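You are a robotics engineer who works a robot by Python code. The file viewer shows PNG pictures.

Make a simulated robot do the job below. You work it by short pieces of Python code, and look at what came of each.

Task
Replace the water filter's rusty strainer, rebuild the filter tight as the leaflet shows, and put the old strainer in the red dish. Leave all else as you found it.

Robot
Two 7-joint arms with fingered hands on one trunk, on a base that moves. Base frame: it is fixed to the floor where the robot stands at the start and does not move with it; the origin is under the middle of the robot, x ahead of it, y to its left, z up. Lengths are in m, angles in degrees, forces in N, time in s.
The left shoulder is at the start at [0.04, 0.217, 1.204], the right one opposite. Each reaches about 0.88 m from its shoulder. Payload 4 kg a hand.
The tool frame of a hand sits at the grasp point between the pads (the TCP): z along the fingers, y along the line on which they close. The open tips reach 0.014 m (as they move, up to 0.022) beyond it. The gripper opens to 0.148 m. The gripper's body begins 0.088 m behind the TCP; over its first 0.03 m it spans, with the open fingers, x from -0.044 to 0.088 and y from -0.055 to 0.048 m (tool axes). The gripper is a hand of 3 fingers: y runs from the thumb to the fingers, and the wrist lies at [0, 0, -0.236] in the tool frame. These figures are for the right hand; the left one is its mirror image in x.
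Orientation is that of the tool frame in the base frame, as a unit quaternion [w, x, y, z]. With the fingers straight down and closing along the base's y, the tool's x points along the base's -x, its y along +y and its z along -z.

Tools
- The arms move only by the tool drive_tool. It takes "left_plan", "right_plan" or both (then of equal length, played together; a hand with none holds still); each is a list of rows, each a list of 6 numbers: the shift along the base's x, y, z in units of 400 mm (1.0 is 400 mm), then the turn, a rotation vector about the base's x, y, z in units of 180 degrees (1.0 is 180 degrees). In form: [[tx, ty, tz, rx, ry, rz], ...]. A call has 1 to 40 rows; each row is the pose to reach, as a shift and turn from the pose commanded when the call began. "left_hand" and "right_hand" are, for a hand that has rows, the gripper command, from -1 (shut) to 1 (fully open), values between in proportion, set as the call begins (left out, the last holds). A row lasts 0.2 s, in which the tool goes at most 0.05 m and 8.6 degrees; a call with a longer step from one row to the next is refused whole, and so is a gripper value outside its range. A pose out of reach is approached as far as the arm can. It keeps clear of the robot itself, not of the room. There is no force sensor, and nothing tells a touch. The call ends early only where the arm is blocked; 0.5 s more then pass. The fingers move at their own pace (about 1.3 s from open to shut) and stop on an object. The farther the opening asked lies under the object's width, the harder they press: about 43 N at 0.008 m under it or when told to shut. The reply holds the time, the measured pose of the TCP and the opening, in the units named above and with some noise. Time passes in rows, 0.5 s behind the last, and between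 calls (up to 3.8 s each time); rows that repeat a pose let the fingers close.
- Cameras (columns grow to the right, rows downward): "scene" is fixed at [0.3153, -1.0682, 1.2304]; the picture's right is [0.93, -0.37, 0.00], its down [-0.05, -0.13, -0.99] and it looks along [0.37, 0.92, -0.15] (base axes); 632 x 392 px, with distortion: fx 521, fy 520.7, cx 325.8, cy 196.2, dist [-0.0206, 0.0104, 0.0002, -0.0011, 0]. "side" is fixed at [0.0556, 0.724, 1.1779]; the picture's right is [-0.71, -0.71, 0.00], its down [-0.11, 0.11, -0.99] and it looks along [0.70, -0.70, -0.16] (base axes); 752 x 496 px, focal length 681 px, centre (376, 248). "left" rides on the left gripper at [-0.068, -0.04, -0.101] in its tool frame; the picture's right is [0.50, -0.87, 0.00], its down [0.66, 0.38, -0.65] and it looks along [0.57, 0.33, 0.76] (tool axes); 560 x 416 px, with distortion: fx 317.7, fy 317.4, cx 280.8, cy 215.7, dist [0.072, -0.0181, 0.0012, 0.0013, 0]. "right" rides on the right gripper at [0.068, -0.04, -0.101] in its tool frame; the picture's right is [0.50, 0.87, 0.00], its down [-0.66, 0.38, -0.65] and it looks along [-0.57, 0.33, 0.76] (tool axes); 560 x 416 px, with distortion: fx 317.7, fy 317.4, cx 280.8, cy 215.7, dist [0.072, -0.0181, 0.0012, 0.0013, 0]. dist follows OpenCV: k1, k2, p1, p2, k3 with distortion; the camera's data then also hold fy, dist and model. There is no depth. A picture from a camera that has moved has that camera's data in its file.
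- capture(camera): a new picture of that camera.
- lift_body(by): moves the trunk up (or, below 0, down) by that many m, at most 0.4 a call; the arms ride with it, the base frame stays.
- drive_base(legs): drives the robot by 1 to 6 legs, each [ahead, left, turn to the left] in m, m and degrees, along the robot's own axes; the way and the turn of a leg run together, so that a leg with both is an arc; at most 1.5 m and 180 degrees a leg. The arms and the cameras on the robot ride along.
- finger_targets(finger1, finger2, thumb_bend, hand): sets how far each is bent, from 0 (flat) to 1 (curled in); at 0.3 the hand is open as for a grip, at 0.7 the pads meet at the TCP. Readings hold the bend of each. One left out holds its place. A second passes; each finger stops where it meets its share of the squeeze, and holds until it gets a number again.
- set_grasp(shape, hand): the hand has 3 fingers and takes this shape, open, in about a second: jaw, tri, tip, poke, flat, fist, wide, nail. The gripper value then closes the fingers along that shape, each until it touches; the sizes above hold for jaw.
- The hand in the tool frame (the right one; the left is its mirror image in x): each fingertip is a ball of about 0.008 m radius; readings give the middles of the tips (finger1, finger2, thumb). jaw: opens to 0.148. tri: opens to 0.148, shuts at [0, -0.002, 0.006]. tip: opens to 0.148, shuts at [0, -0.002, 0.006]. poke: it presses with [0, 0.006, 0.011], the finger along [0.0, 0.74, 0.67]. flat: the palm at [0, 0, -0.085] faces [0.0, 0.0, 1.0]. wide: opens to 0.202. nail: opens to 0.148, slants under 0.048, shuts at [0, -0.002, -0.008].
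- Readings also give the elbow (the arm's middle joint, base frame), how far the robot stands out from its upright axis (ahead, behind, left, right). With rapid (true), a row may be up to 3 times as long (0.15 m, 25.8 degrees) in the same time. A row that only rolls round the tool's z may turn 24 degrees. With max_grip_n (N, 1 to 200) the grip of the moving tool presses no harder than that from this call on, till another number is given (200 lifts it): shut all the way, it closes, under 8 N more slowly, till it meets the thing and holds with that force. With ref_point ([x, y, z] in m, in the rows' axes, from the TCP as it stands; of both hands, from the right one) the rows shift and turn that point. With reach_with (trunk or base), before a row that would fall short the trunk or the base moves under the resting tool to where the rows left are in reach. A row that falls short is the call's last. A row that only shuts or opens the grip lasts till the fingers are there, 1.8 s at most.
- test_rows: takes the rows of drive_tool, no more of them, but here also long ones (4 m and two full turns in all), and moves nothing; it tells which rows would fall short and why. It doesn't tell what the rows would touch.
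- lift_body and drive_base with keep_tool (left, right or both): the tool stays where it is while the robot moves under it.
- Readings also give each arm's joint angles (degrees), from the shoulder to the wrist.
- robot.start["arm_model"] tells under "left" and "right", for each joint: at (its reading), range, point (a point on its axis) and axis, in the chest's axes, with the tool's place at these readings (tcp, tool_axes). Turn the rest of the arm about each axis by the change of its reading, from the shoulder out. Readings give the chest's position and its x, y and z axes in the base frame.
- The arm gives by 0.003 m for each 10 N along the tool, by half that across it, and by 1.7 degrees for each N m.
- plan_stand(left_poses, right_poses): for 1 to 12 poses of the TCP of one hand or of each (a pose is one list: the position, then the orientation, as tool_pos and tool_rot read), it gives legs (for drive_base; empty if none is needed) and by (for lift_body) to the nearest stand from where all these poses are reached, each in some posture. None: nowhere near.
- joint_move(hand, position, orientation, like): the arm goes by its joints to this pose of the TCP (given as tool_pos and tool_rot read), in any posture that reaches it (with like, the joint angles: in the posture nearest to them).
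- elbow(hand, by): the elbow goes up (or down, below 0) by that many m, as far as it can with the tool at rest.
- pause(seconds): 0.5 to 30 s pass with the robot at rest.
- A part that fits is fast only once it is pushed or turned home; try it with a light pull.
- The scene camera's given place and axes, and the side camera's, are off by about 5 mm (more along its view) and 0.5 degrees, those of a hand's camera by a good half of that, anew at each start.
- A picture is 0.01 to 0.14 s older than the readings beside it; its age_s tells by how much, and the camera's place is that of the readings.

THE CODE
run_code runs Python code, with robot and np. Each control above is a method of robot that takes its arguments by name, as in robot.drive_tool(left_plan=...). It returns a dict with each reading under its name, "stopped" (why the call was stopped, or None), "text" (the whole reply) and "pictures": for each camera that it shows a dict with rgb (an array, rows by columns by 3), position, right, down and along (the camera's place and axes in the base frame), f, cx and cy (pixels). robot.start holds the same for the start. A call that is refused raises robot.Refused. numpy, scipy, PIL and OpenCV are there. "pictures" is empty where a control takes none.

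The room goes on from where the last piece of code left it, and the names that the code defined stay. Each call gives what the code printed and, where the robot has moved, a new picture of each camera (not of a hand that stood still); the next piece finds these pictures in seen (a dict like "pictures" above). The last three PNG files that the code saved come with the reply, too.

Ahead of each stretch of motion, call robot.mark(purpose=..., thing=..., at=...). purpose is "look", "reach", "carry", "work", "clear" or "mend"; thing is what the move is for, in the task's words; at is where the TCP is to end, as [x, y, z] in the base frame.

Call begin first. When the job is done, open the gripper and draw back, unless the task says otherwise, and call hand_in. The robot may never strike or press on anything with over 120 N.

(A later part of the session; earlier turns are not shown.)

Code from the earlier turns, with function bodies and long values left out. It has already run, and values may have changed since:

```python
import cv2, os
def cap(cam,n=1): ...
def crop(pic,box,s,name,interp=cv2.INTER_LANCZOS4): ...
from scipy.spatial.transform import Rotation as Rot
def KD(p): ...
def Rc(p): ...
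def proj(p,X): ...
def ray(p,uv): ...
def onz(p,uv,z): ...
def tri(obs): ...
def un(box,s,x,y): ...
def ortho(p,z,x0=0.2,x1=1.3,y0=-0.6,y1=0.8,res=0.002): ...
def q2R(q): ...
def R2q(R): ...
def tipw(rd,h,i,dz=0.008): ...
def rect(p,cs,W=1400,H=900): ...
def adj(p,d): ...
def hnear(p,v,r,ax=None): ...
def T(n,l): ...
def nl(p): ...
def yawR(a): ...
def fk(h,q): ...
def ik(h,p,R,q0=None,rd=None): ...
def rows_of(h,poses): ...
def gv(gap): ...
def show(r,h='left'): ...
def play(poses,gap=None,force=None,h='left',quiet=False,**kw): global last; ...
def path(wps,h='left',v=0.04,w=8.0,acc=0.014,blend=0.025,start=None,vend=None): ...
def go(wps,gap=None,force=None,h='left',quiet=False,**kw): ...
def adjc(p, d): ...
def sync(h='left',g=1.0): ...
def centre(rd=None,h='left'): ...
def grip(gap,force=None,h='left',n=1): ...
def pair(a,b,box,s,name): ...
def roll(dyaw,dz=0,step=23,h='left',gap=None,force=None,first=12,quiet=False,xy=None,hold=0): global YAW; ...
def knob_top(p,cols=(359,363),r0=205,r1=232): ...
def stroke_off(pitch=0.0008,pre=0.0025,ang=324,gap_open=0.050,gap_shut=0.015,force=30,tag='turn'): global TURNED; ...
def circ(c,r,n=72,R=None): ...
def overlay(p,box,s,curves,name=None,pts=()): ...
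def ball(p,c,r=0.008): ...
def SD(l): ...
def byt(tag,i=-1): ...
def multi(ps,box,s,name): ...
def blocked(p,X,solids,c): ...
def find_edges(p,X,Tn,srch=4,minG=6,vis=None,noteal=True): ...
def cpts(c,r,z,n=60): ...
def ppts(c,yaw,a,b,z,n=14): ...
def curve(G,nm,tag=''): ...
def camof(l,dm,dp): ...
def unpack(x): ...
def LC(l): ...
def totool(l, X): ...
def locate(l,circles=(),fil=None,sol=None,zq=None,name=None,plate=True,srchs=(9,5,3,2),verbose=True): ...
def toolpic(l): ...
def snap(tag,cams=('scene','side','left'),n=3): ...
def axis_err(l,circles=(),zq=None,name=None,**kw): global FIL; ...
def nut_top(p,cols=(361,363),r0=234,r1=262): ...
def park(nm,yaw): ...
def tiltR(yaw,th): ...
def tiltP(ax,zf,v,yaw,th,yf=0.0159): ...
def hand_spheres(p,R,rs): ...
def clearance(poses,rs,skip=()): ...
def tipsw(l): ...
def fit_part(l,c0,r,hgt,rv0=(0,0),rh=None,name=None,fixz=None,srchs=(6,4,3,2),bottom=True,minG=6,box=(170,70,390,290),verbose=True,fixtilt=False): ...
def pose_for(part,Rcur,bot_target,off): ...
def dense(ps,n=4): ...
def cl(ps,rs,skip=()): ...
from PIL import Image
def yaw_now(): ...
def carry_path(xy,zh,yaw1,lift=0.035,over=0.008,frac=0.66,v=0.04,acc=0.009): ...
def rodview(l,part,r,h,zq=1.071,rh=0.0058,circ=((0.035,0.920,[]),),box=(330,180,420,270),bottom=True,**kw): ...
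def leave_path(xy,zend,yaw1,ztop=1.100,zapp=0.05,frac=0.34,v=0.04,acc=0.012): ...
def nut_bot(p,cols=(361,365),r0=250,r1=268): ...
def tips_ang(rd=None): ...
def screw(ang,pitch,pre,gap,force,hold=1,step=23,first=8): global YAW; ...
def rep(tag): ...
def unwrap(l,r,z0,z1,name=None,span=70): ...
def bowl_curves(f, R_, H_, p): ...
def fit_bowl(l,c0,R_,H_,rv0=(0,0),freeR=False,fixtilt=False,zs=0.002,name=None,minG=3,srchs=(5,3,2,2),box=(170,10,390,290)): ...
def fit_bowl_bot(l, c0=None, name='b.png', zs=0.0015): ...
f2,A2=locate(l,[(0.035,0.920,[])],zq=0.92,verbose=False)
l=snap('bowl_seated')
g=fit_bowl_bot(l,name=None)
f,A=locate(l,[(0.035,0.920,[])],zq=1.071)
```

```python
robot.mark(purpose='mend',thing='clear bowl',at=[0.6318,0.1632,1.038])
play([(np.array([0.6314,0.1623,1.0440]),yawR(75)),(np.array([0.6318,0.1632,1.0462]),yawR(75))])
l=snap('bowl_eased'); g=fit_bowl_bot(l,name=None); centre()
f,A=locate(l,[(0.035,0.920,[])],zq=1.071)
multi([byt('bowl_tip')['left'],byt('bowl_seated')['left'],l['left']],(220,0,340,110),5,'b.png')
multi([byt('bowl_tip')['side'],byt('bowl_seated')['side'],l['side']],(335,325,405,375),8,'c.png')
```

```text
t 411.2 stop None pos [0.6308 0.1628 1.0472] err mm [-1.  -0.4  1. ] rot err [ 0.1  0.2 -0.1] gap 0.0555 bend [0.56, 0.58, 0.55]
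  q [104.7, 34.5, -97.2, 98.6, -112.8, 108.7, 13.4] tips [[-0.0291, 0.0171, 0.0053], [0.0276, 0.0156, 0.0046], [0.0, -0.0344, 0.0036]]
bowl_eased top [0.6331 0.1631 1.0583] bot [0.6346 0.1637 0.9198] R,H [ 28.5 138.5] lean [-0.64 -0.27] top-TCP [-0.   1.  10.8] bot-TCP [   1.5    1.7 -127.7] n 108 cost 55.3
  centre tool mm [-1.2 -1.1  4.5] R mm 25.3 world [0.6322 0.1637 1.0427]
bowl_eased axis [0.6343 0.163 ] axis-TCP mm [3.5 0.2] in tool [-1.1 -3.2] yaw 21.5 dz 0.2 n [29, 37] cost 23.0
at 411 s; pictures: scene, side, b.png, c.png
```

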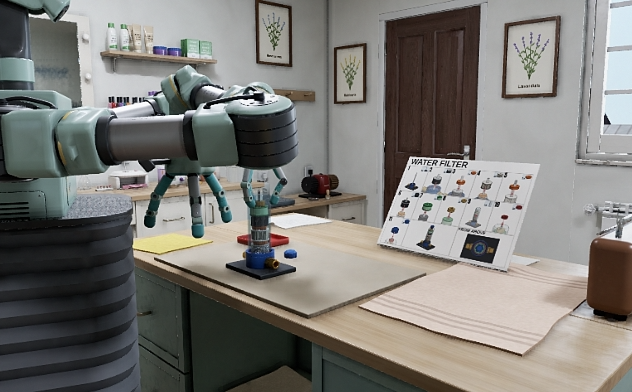

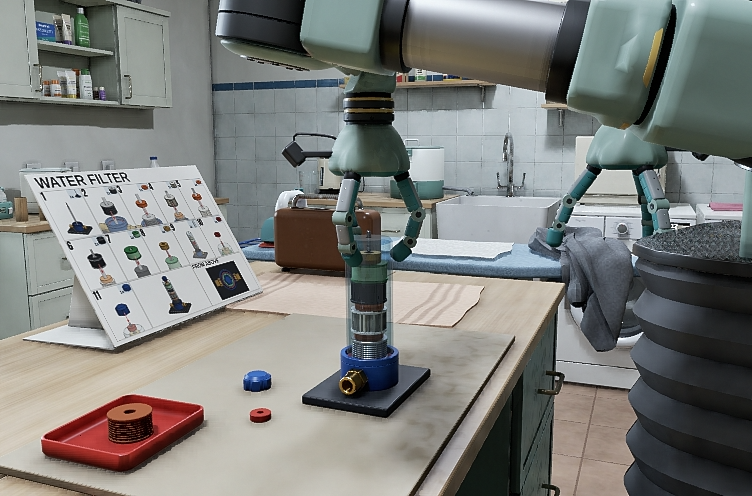

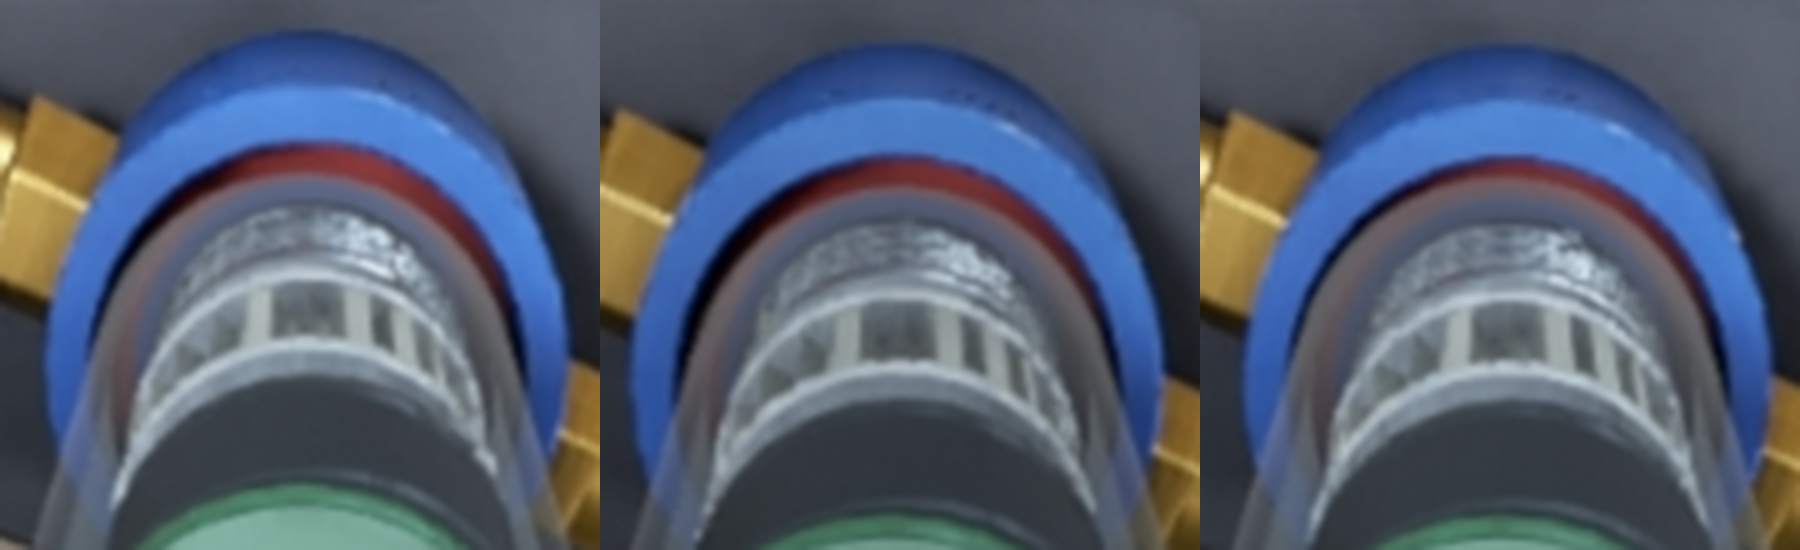

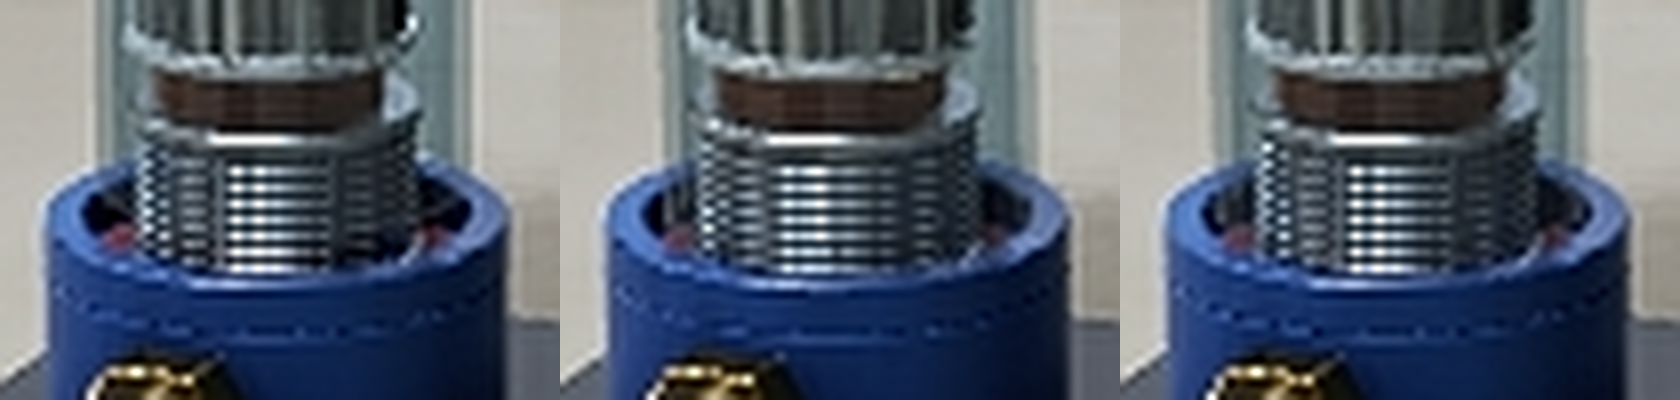

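```python
go([(np.array([0.6318,0.1634,1.041]),yawR(75))],v=0.002,acc=0.0015)
l=snap('bowl_in'); centre(); print(toolpic(l)[0])
multi([byt('grip_bowl')['left'],byt('bowl_eased')['left'],l['left']],(220,0,340,110),5,'b.png')
multi([byt('grip_bowl')['side'],l['side']],(325,205,415,385),7,'c.png')
```

```text
t 412.0 stop None pos [0.6328 0.1618 1.0453] err mm [ 1.  -1.6  4.3] rot err [ 0.   0.2 -0.1] gap 0.0555 bend [0.56, 0.58, 0.55]
  q [104.4, 34.5, -97.2, 98.8, -113.0, 108.4, 13.7] tips [[-0.0291, 0.0171, 0.0053], [0.0279, 0.0157, 0.0038], [0.0, -0.0344, 0.0036]]
  centre tool mm [-1.  -1.   4.2] R mm 25.4 world [0.634  0.1625 1.0411]
[0.6329 0.1616 1.0459]
at 412 s; pictures: scene, side, b.png, c.png
```

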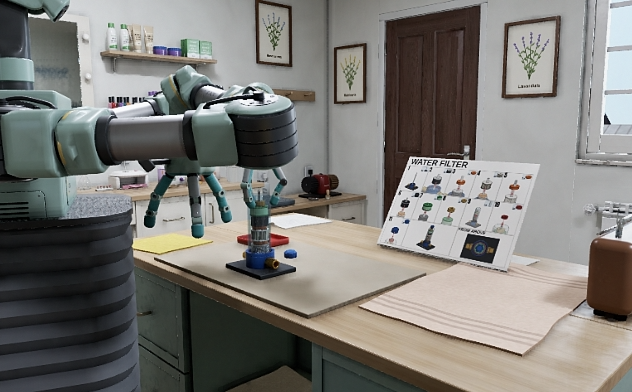

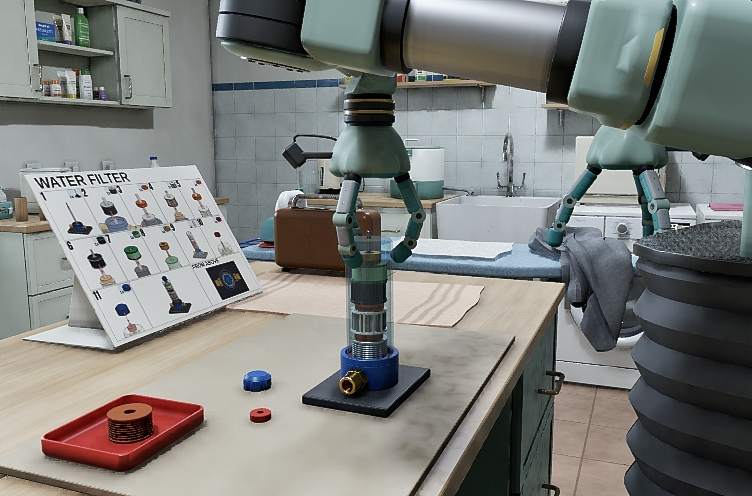

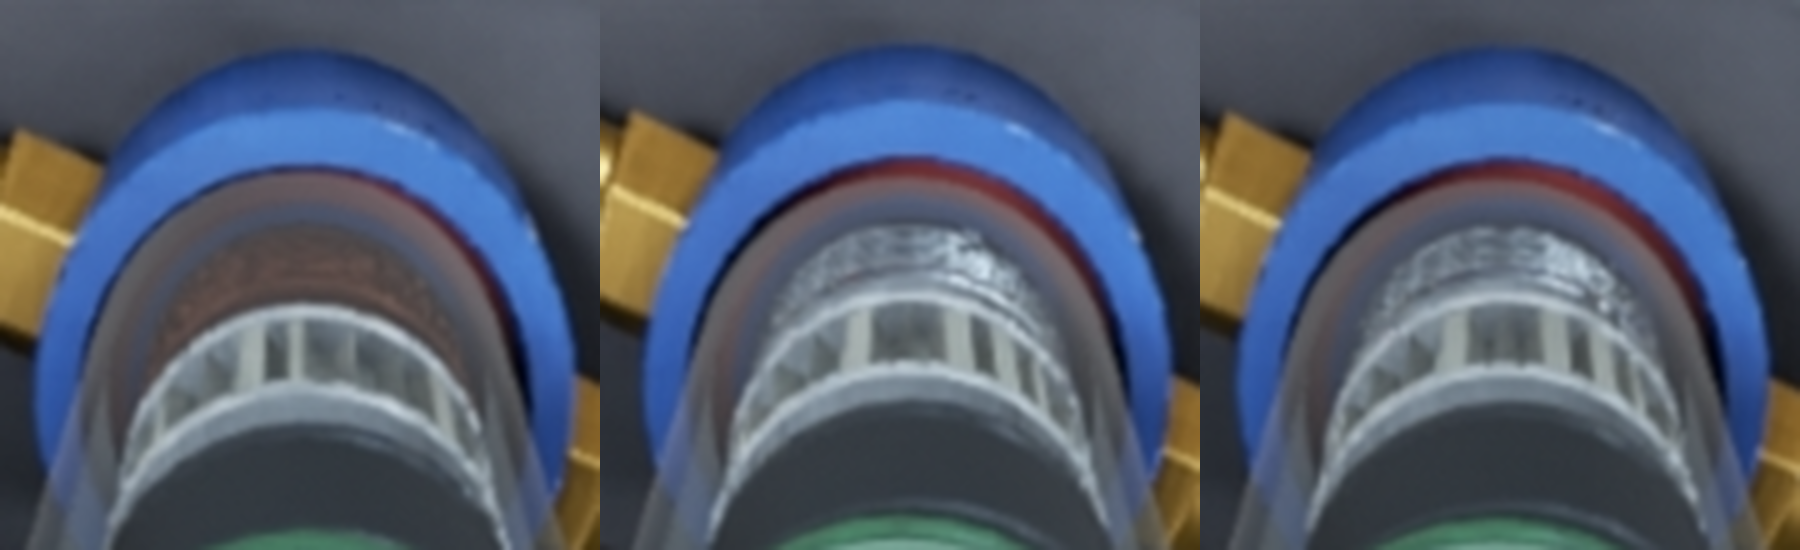

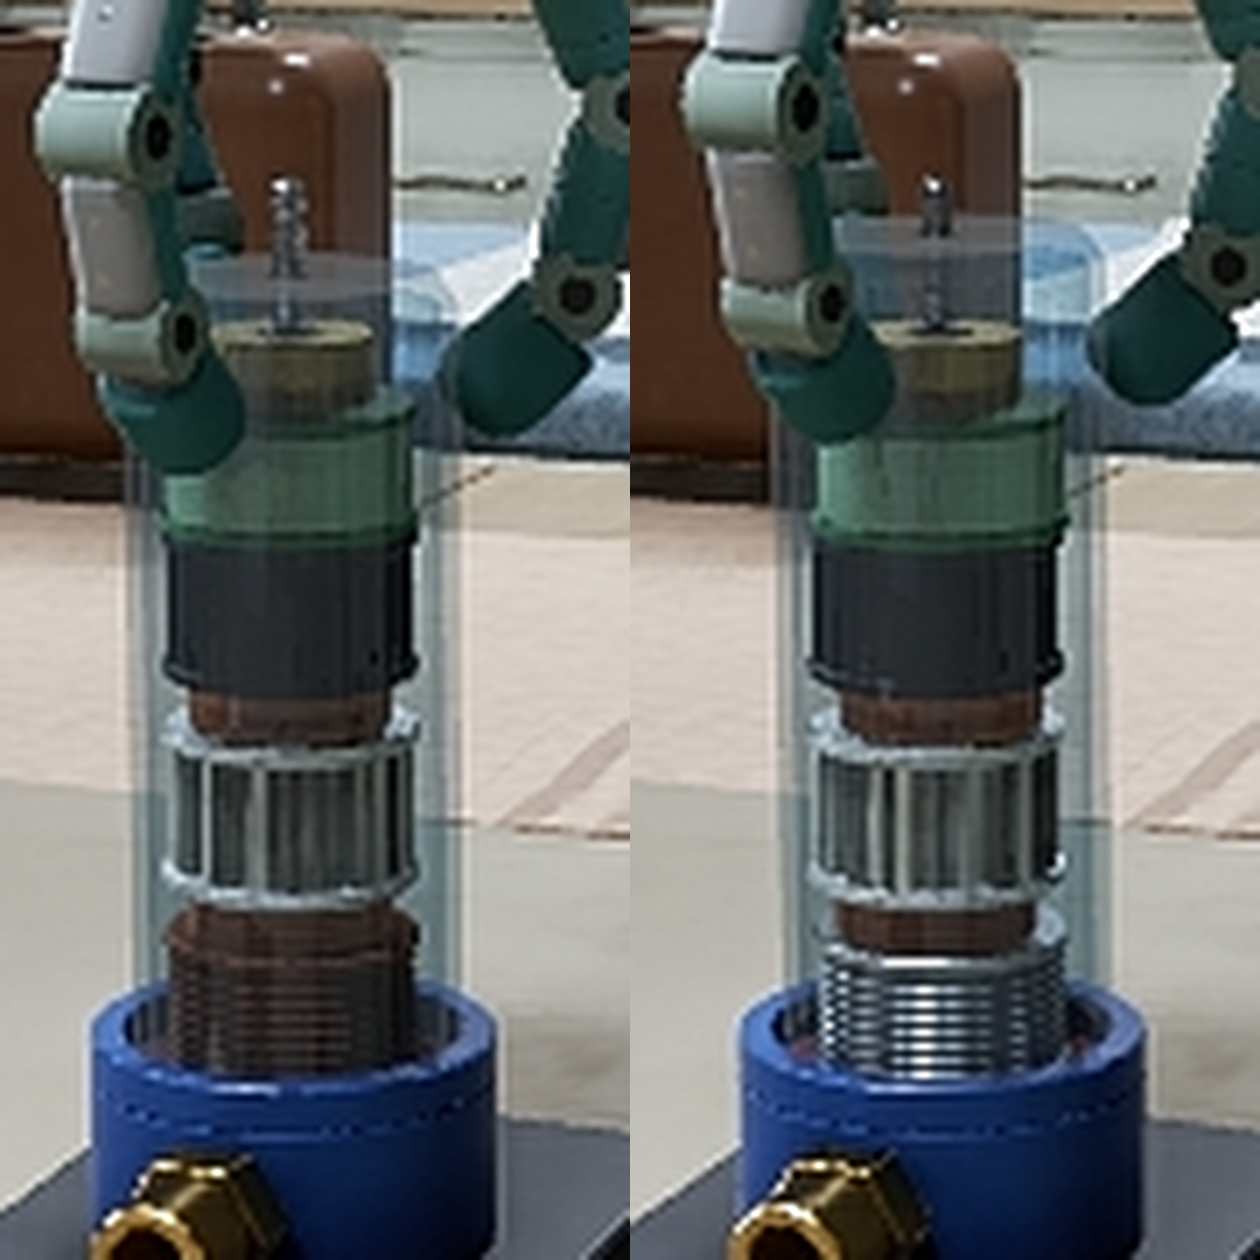

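```python
from scipy.ndimage import map_coordinates
def polar(l,zc=0.920,name=None,c=None):
    p=LC(l)
    if c is None:
        f,A=locate(l,[(0.035,0.920,[])],zq=zc,verbose=False); c=A
    a0=np.degrees(np.arctan2(*(p['position']-c)[[1,0]]))
    an=np.radians(a0+np.arange(-100,101,1.0)); rr=np.arange(0.020,0.038,0.00005)
    X=c[None,None,:]+np.stack([rr[:,None]*np.cos(an)[None],rr[:,None]*np.sin(an)[None],0*rr[:,None]*an[None]],-1)
    uv=proj(p,X.reshape(-1,3)); im=np.stack([map_coordinates(p['rgb'][...,k].astype(float),[uv[:,1],uv[:,0]],order=3) for k in range(3)],-1).reshape(len(rr),len(an),3)
    return np.clip(im,0,255).astype(np.uint8),np.degrees(an),rr
k=dict(l); k['left']=cap('left',8)
ims=[]
for q in (byt('grip_bowl'),byt('bowl_seated'),k):
    try:
        im,an,rr=polar(q); im=cv2.resize(im,None,fx=6,fy=1,interpolation=cv2.INTER_LINEAR)
        for r_ in (0.026,0.028,0.030,0.032,0.035): im[int(round((r_-0.020)/0.00005)),::6]=(255,255,0)
        ims.append(im)
    except Exception as e: print(e)
print(an[[0,100,-1]])
Image.fromarray(np.vstack(ims)).save('a.png')
```

```text
[-54.6689  45.3311 145.3311]
at 412 s; pictures: a.png
```

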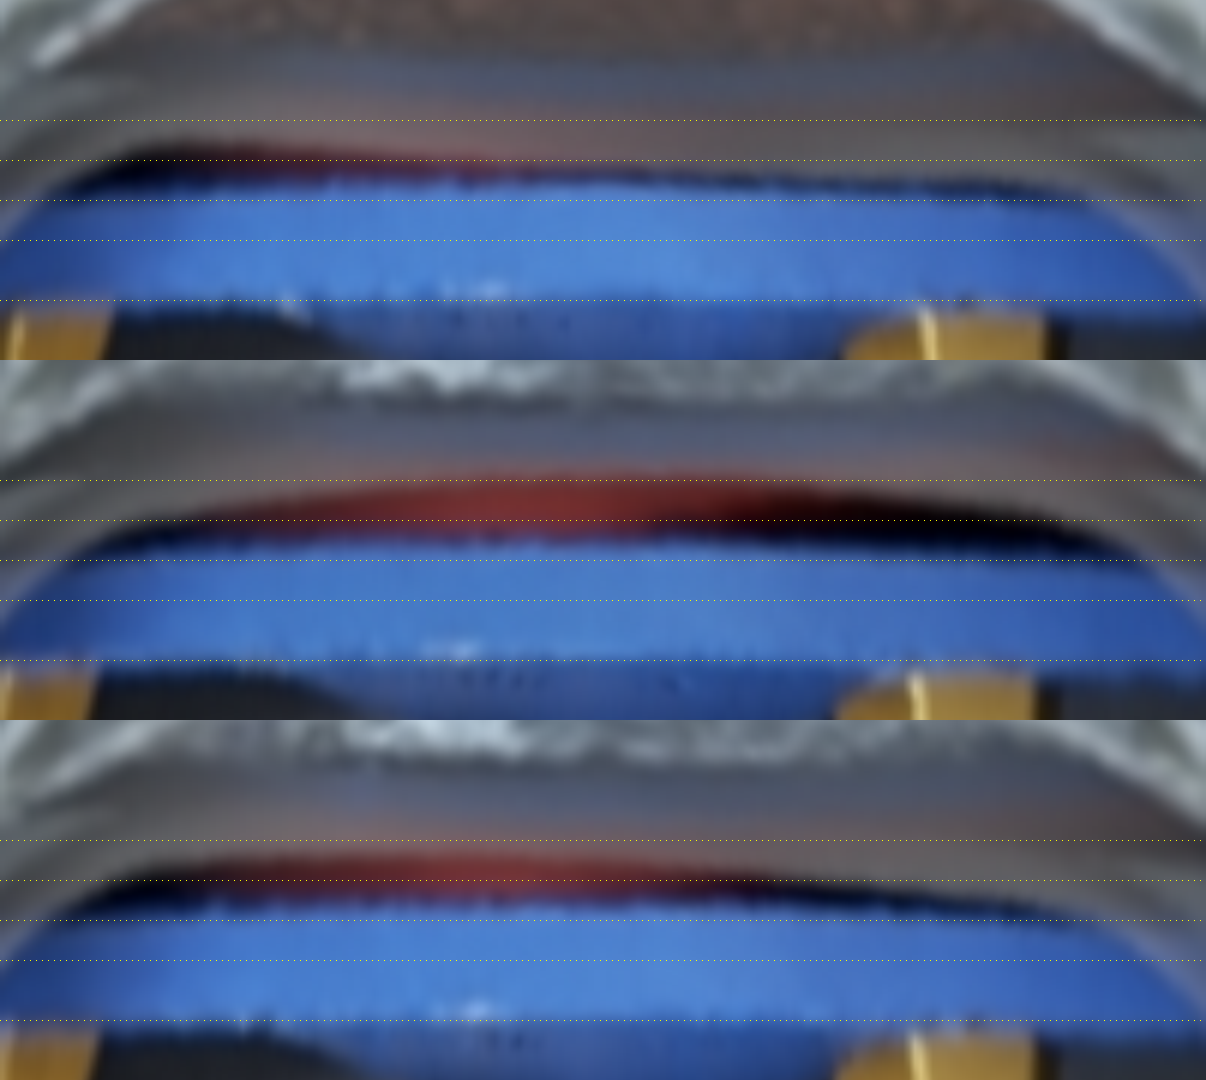

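```python
RT=Rot.from_rotvec(np.radians([0.10,-0.50,0]))*yawR(75)
play([(np.array([0.6318,0.1634,1.0455]),yawR(75)),(np.array([0.6324,0.1635,1.0463]),RT)])
l=snap('bowl_eased2',n=6); centre(); print(toolpic(l)[0])
ims=[]
for q in (k,l):
    im,an,rr=polar(q); im=cv2.resize(im,None,fx=6,fy=1,interpolation=cv2.INTER_LINEAR)
    for r_ in (0.026,0.028,0.030,0.032,0.035): im[int(round((r_-0.020)/0.00005)),::6]=(255,255,0)
    ims.append(im)
Image.fromarray(np.vstack(ims)).save('a.png')
multi([byt('bowl_in')['side'],l['side']],(325,205,415,385),7,'c.png')
```

```text
t 412.8 stop None pos [0.6308 0.1634 1.0469] err mm [-1.6 -0.1  0.6] rot err [ 0.3  0.1 -0.3] gap 0.0555 bend [0.56, 0.58, 0.55]
  q [104.8, 34.5, -97.3, 99.2, -113.3, 108.5, 14.0] tips [[-0.0291, 0.0171, 0.0053], [0.028, 0.0159, 0.005], [0.0, -0.0344, 0.0036]]
  centre tool mm [-0.9 -0.9  4.6] R mm 25.5 world [0.632  0.1641 1.0423]
[0.6332 0.1623 1.0477]
at 413 s; pictures: scene, side, a.png, c.png
```

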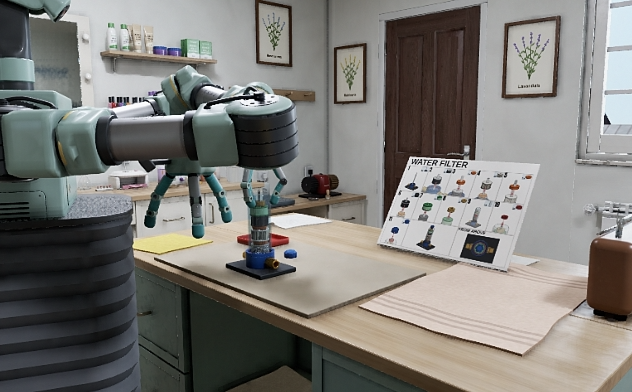

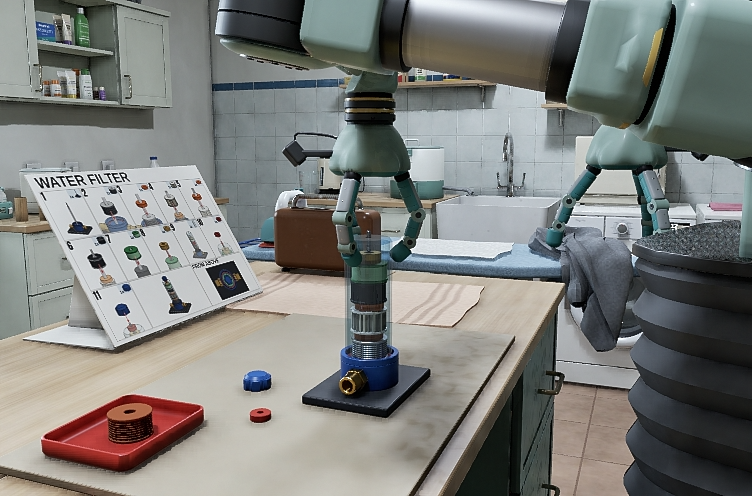

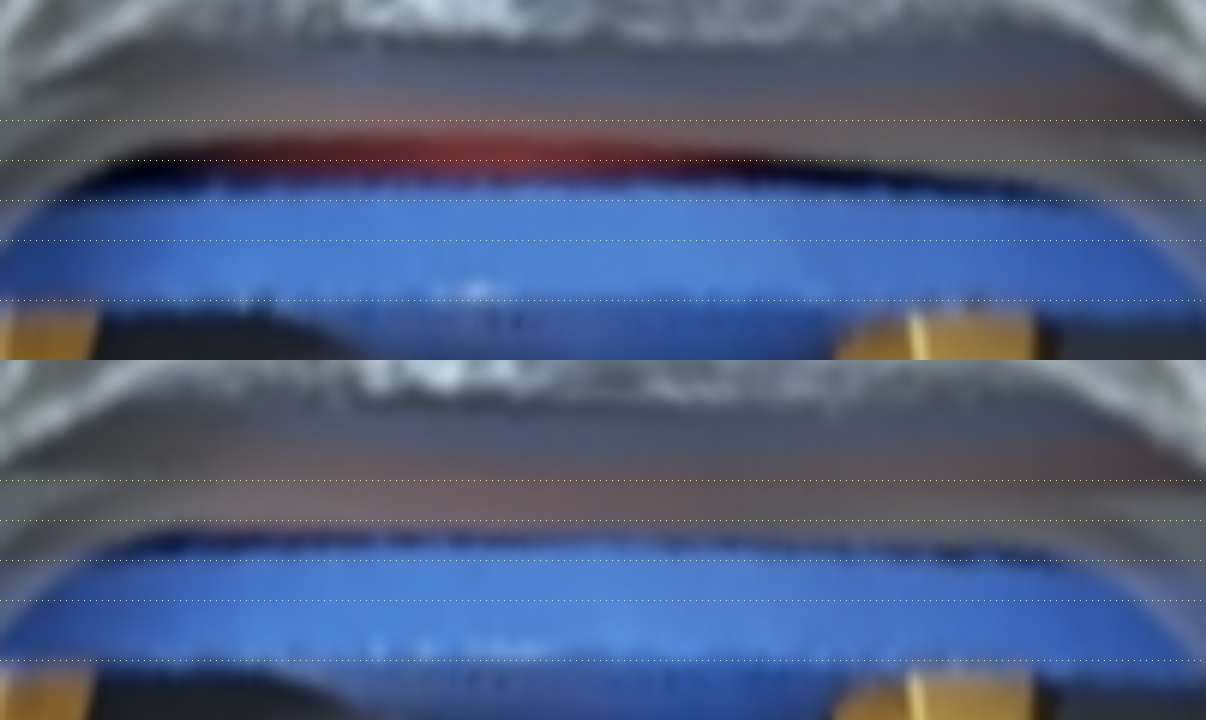

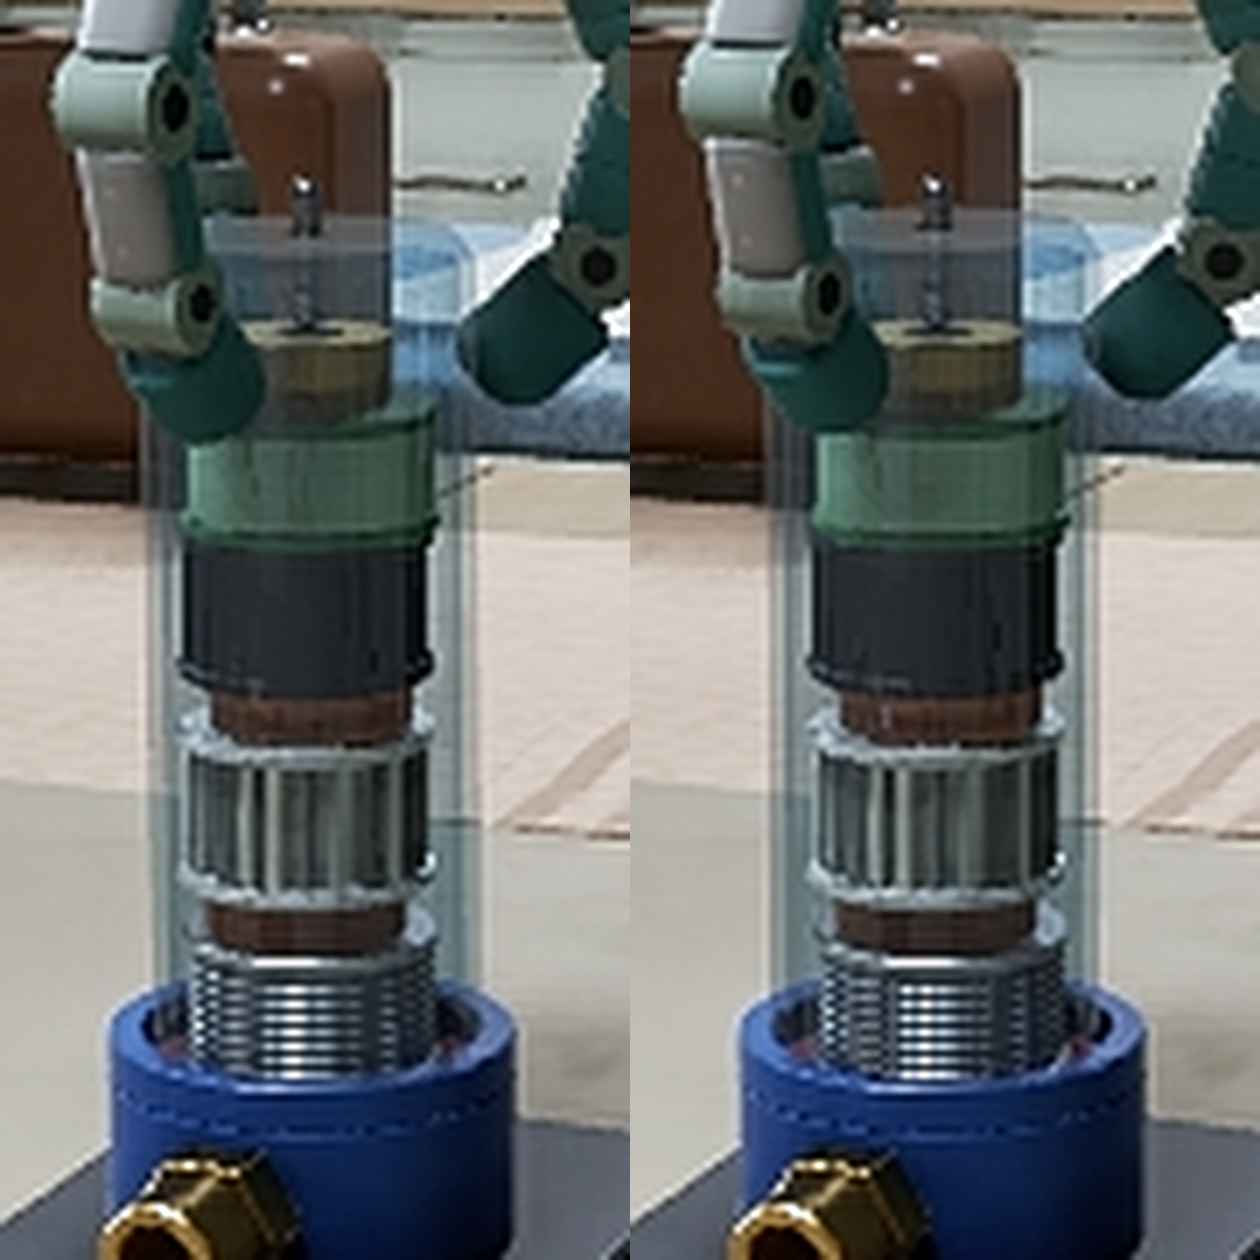

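```python
RT=Rot.from_rotvec(np.radians([0.0,-0.40,0]))*yawR(75)
play([(np.array([0.6323,0.1634,z]),RT) for z in (1.0453,1.044,1.0425,1.041)])
l=snap('bowl_in2',n=6); centre(); print(toolpic(l)[0])
ims=[]
for q in (byt('bowl_eased2'),l):
    im,an,rr=polar(q); im=cv2.resize(im,None,fx=6,fy=1,interpolation=cv2.INTER_LINEAR)
    for r_ in (0.026,0.028,0.030,0.032,0.035): im[int(round((r_-0.020)/0.00005)),::6]=(255,255,0)
    ims.append(im)
Image.fromarray(np.vstack(ims)).save('a.png')
multi([byt('grip_bowl')['side'],l['side']],(325,205,415,385),7,'c.png')
```

```text
t 413.8 stop None pos [0.6329 0.1633 1.042 ] err mm [ 0.6 -0.1  1. ] rot err [ 0.4  0.1 -0.3] gap 0.0554 bend [0.56, 0.58, 0.55]
  q [104.2, 34.5, -97.4, 99.1, -113.6, 108.0, 14.1] tips [[-0.0291, 0.0171, 0.0053], [0.028, 0.0159, 0.005], [0.0, -0.0344, 0.0036]]
  centre tool mm [-0.9 -0.9  4.6] R mm 25.5 world [0.6341 0.164  1.0374]
[0.6343 0.1627 1.0429]
at 414 s; pictures: scene, left, side, a.png, c.png
```

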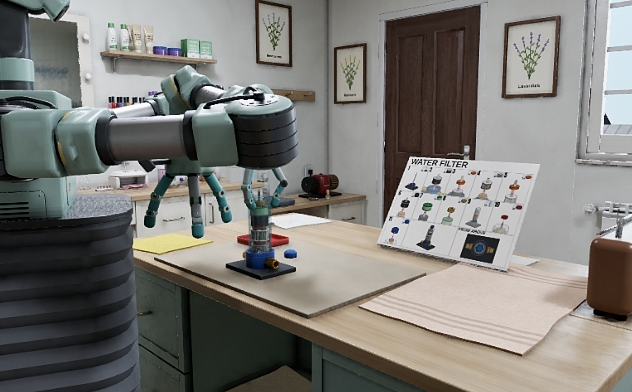

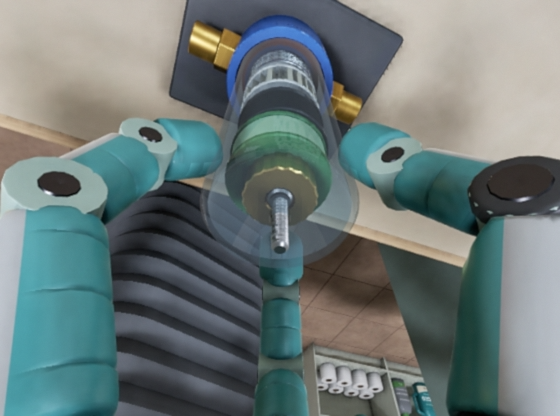

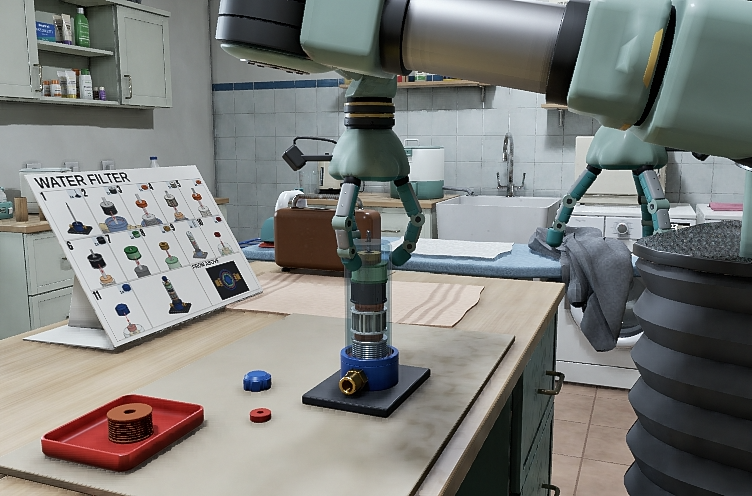

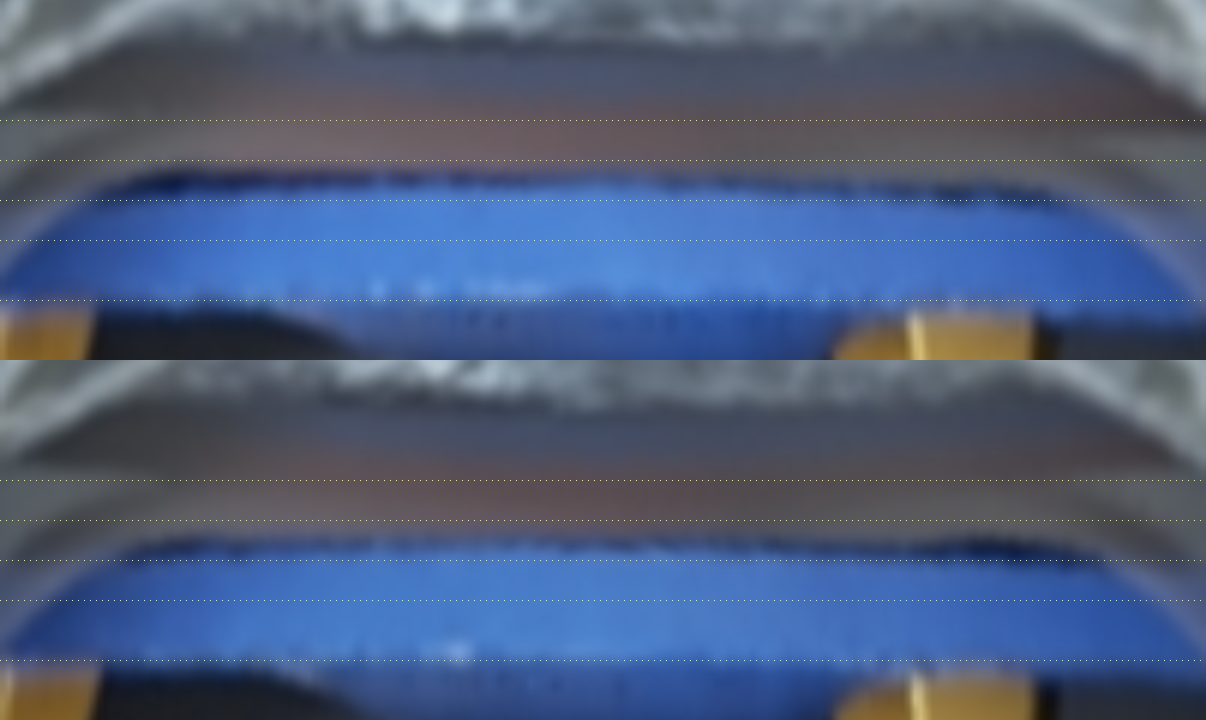

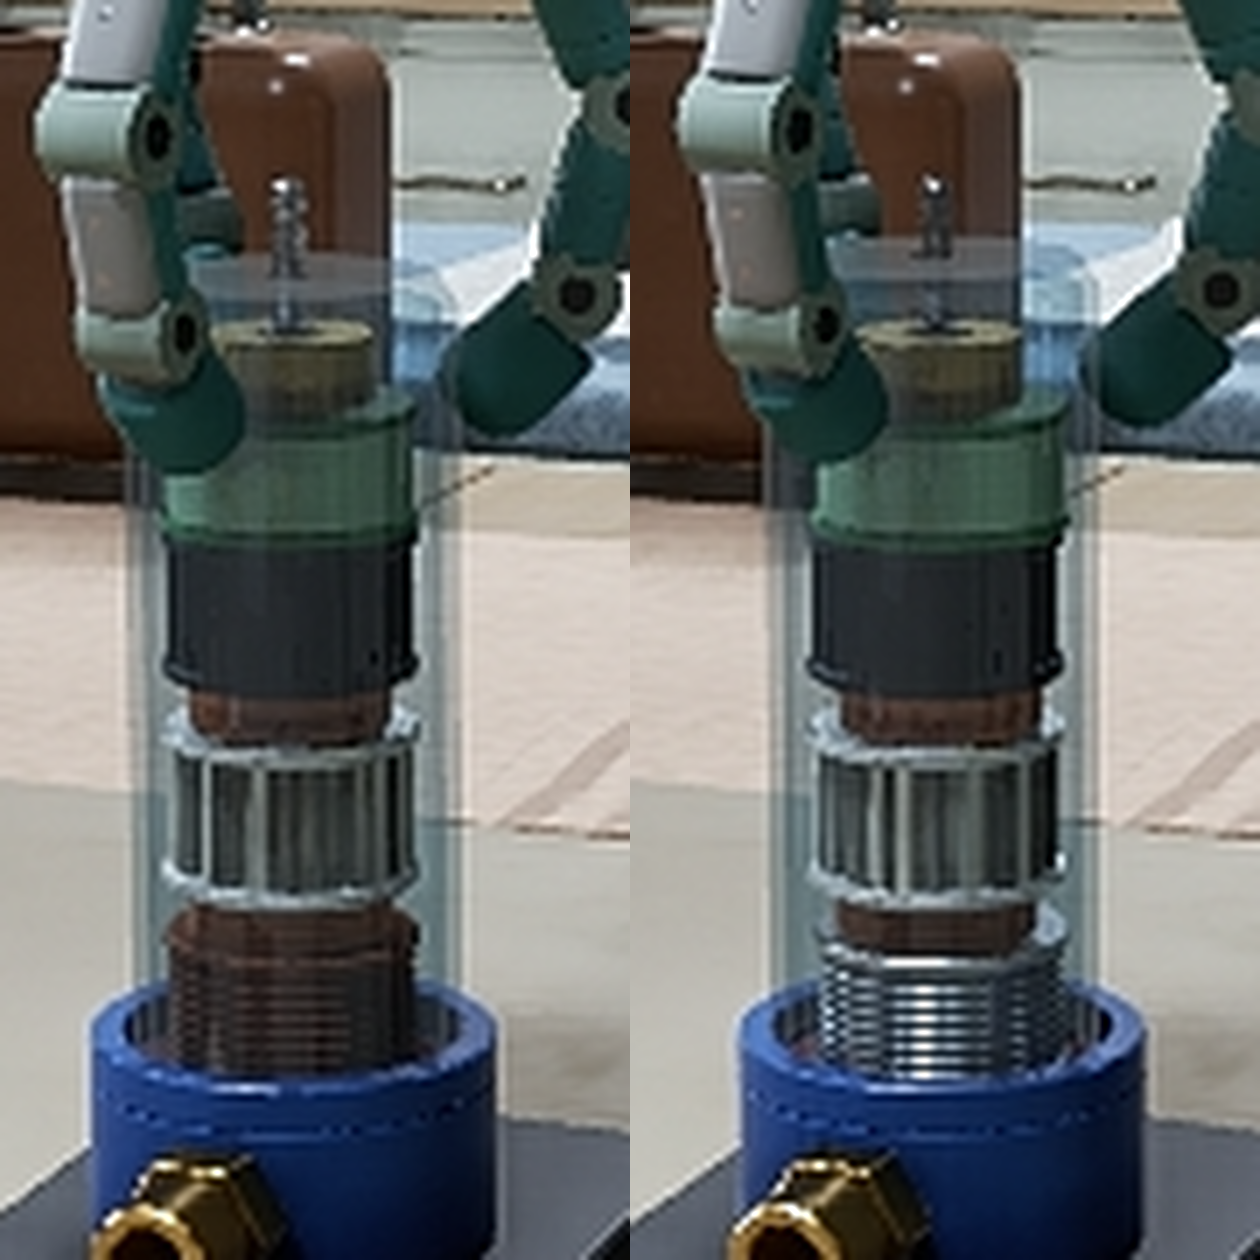

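```python
robot.mark(purpose='carry',thing='clear bowl',at=[0.6318,0.1630,1.0365])
RT=Rot.from_rotvec(np.radians([0.0,-0.28,0]))*yawR(75)
play([(np.array([0.6320,0.1632,1.0392]),RT),(np.array([0.6318,0.1630,1.0376]),RT),(np.array([0.6318,0.1630,1.0362]),RT)])
l=snap('bowl_home',n=4); centre(); print(toolpic(l)[0])
multi([byt('grip_bowl')['side'],l['side']],(325,205,415,385),7,'c.png')
multi([byt('grip_bowl')['left'],l['left']],(190,10,370,280),4,'b.png')
```

```text
t 414.6 stop None pos [0.6323 0.1619 1.0388] err mm [ 0.5 -1.1  2.6] rot err [-0.1  0.2 -0.3] gap 0.0555 bend [0.56, 0.58, 0.55]
  q [103.6, 34.7, -97.1, 99.4, -113.5, 107.5, 14.6] tips [[-0.0291, 0.0171, 0.0053], [0.028, 0.0159, 0.005], [0.0, -0.0344, 0.0036]]
  centre tool mm [-0.9 -0.9  4.6] R mm 25.5 world [0.6335 0.1625 1.0342]
[0.6336 0.1603 1.0386]
at 415 s; pictures: scene, left, side, c.png, b.png
```

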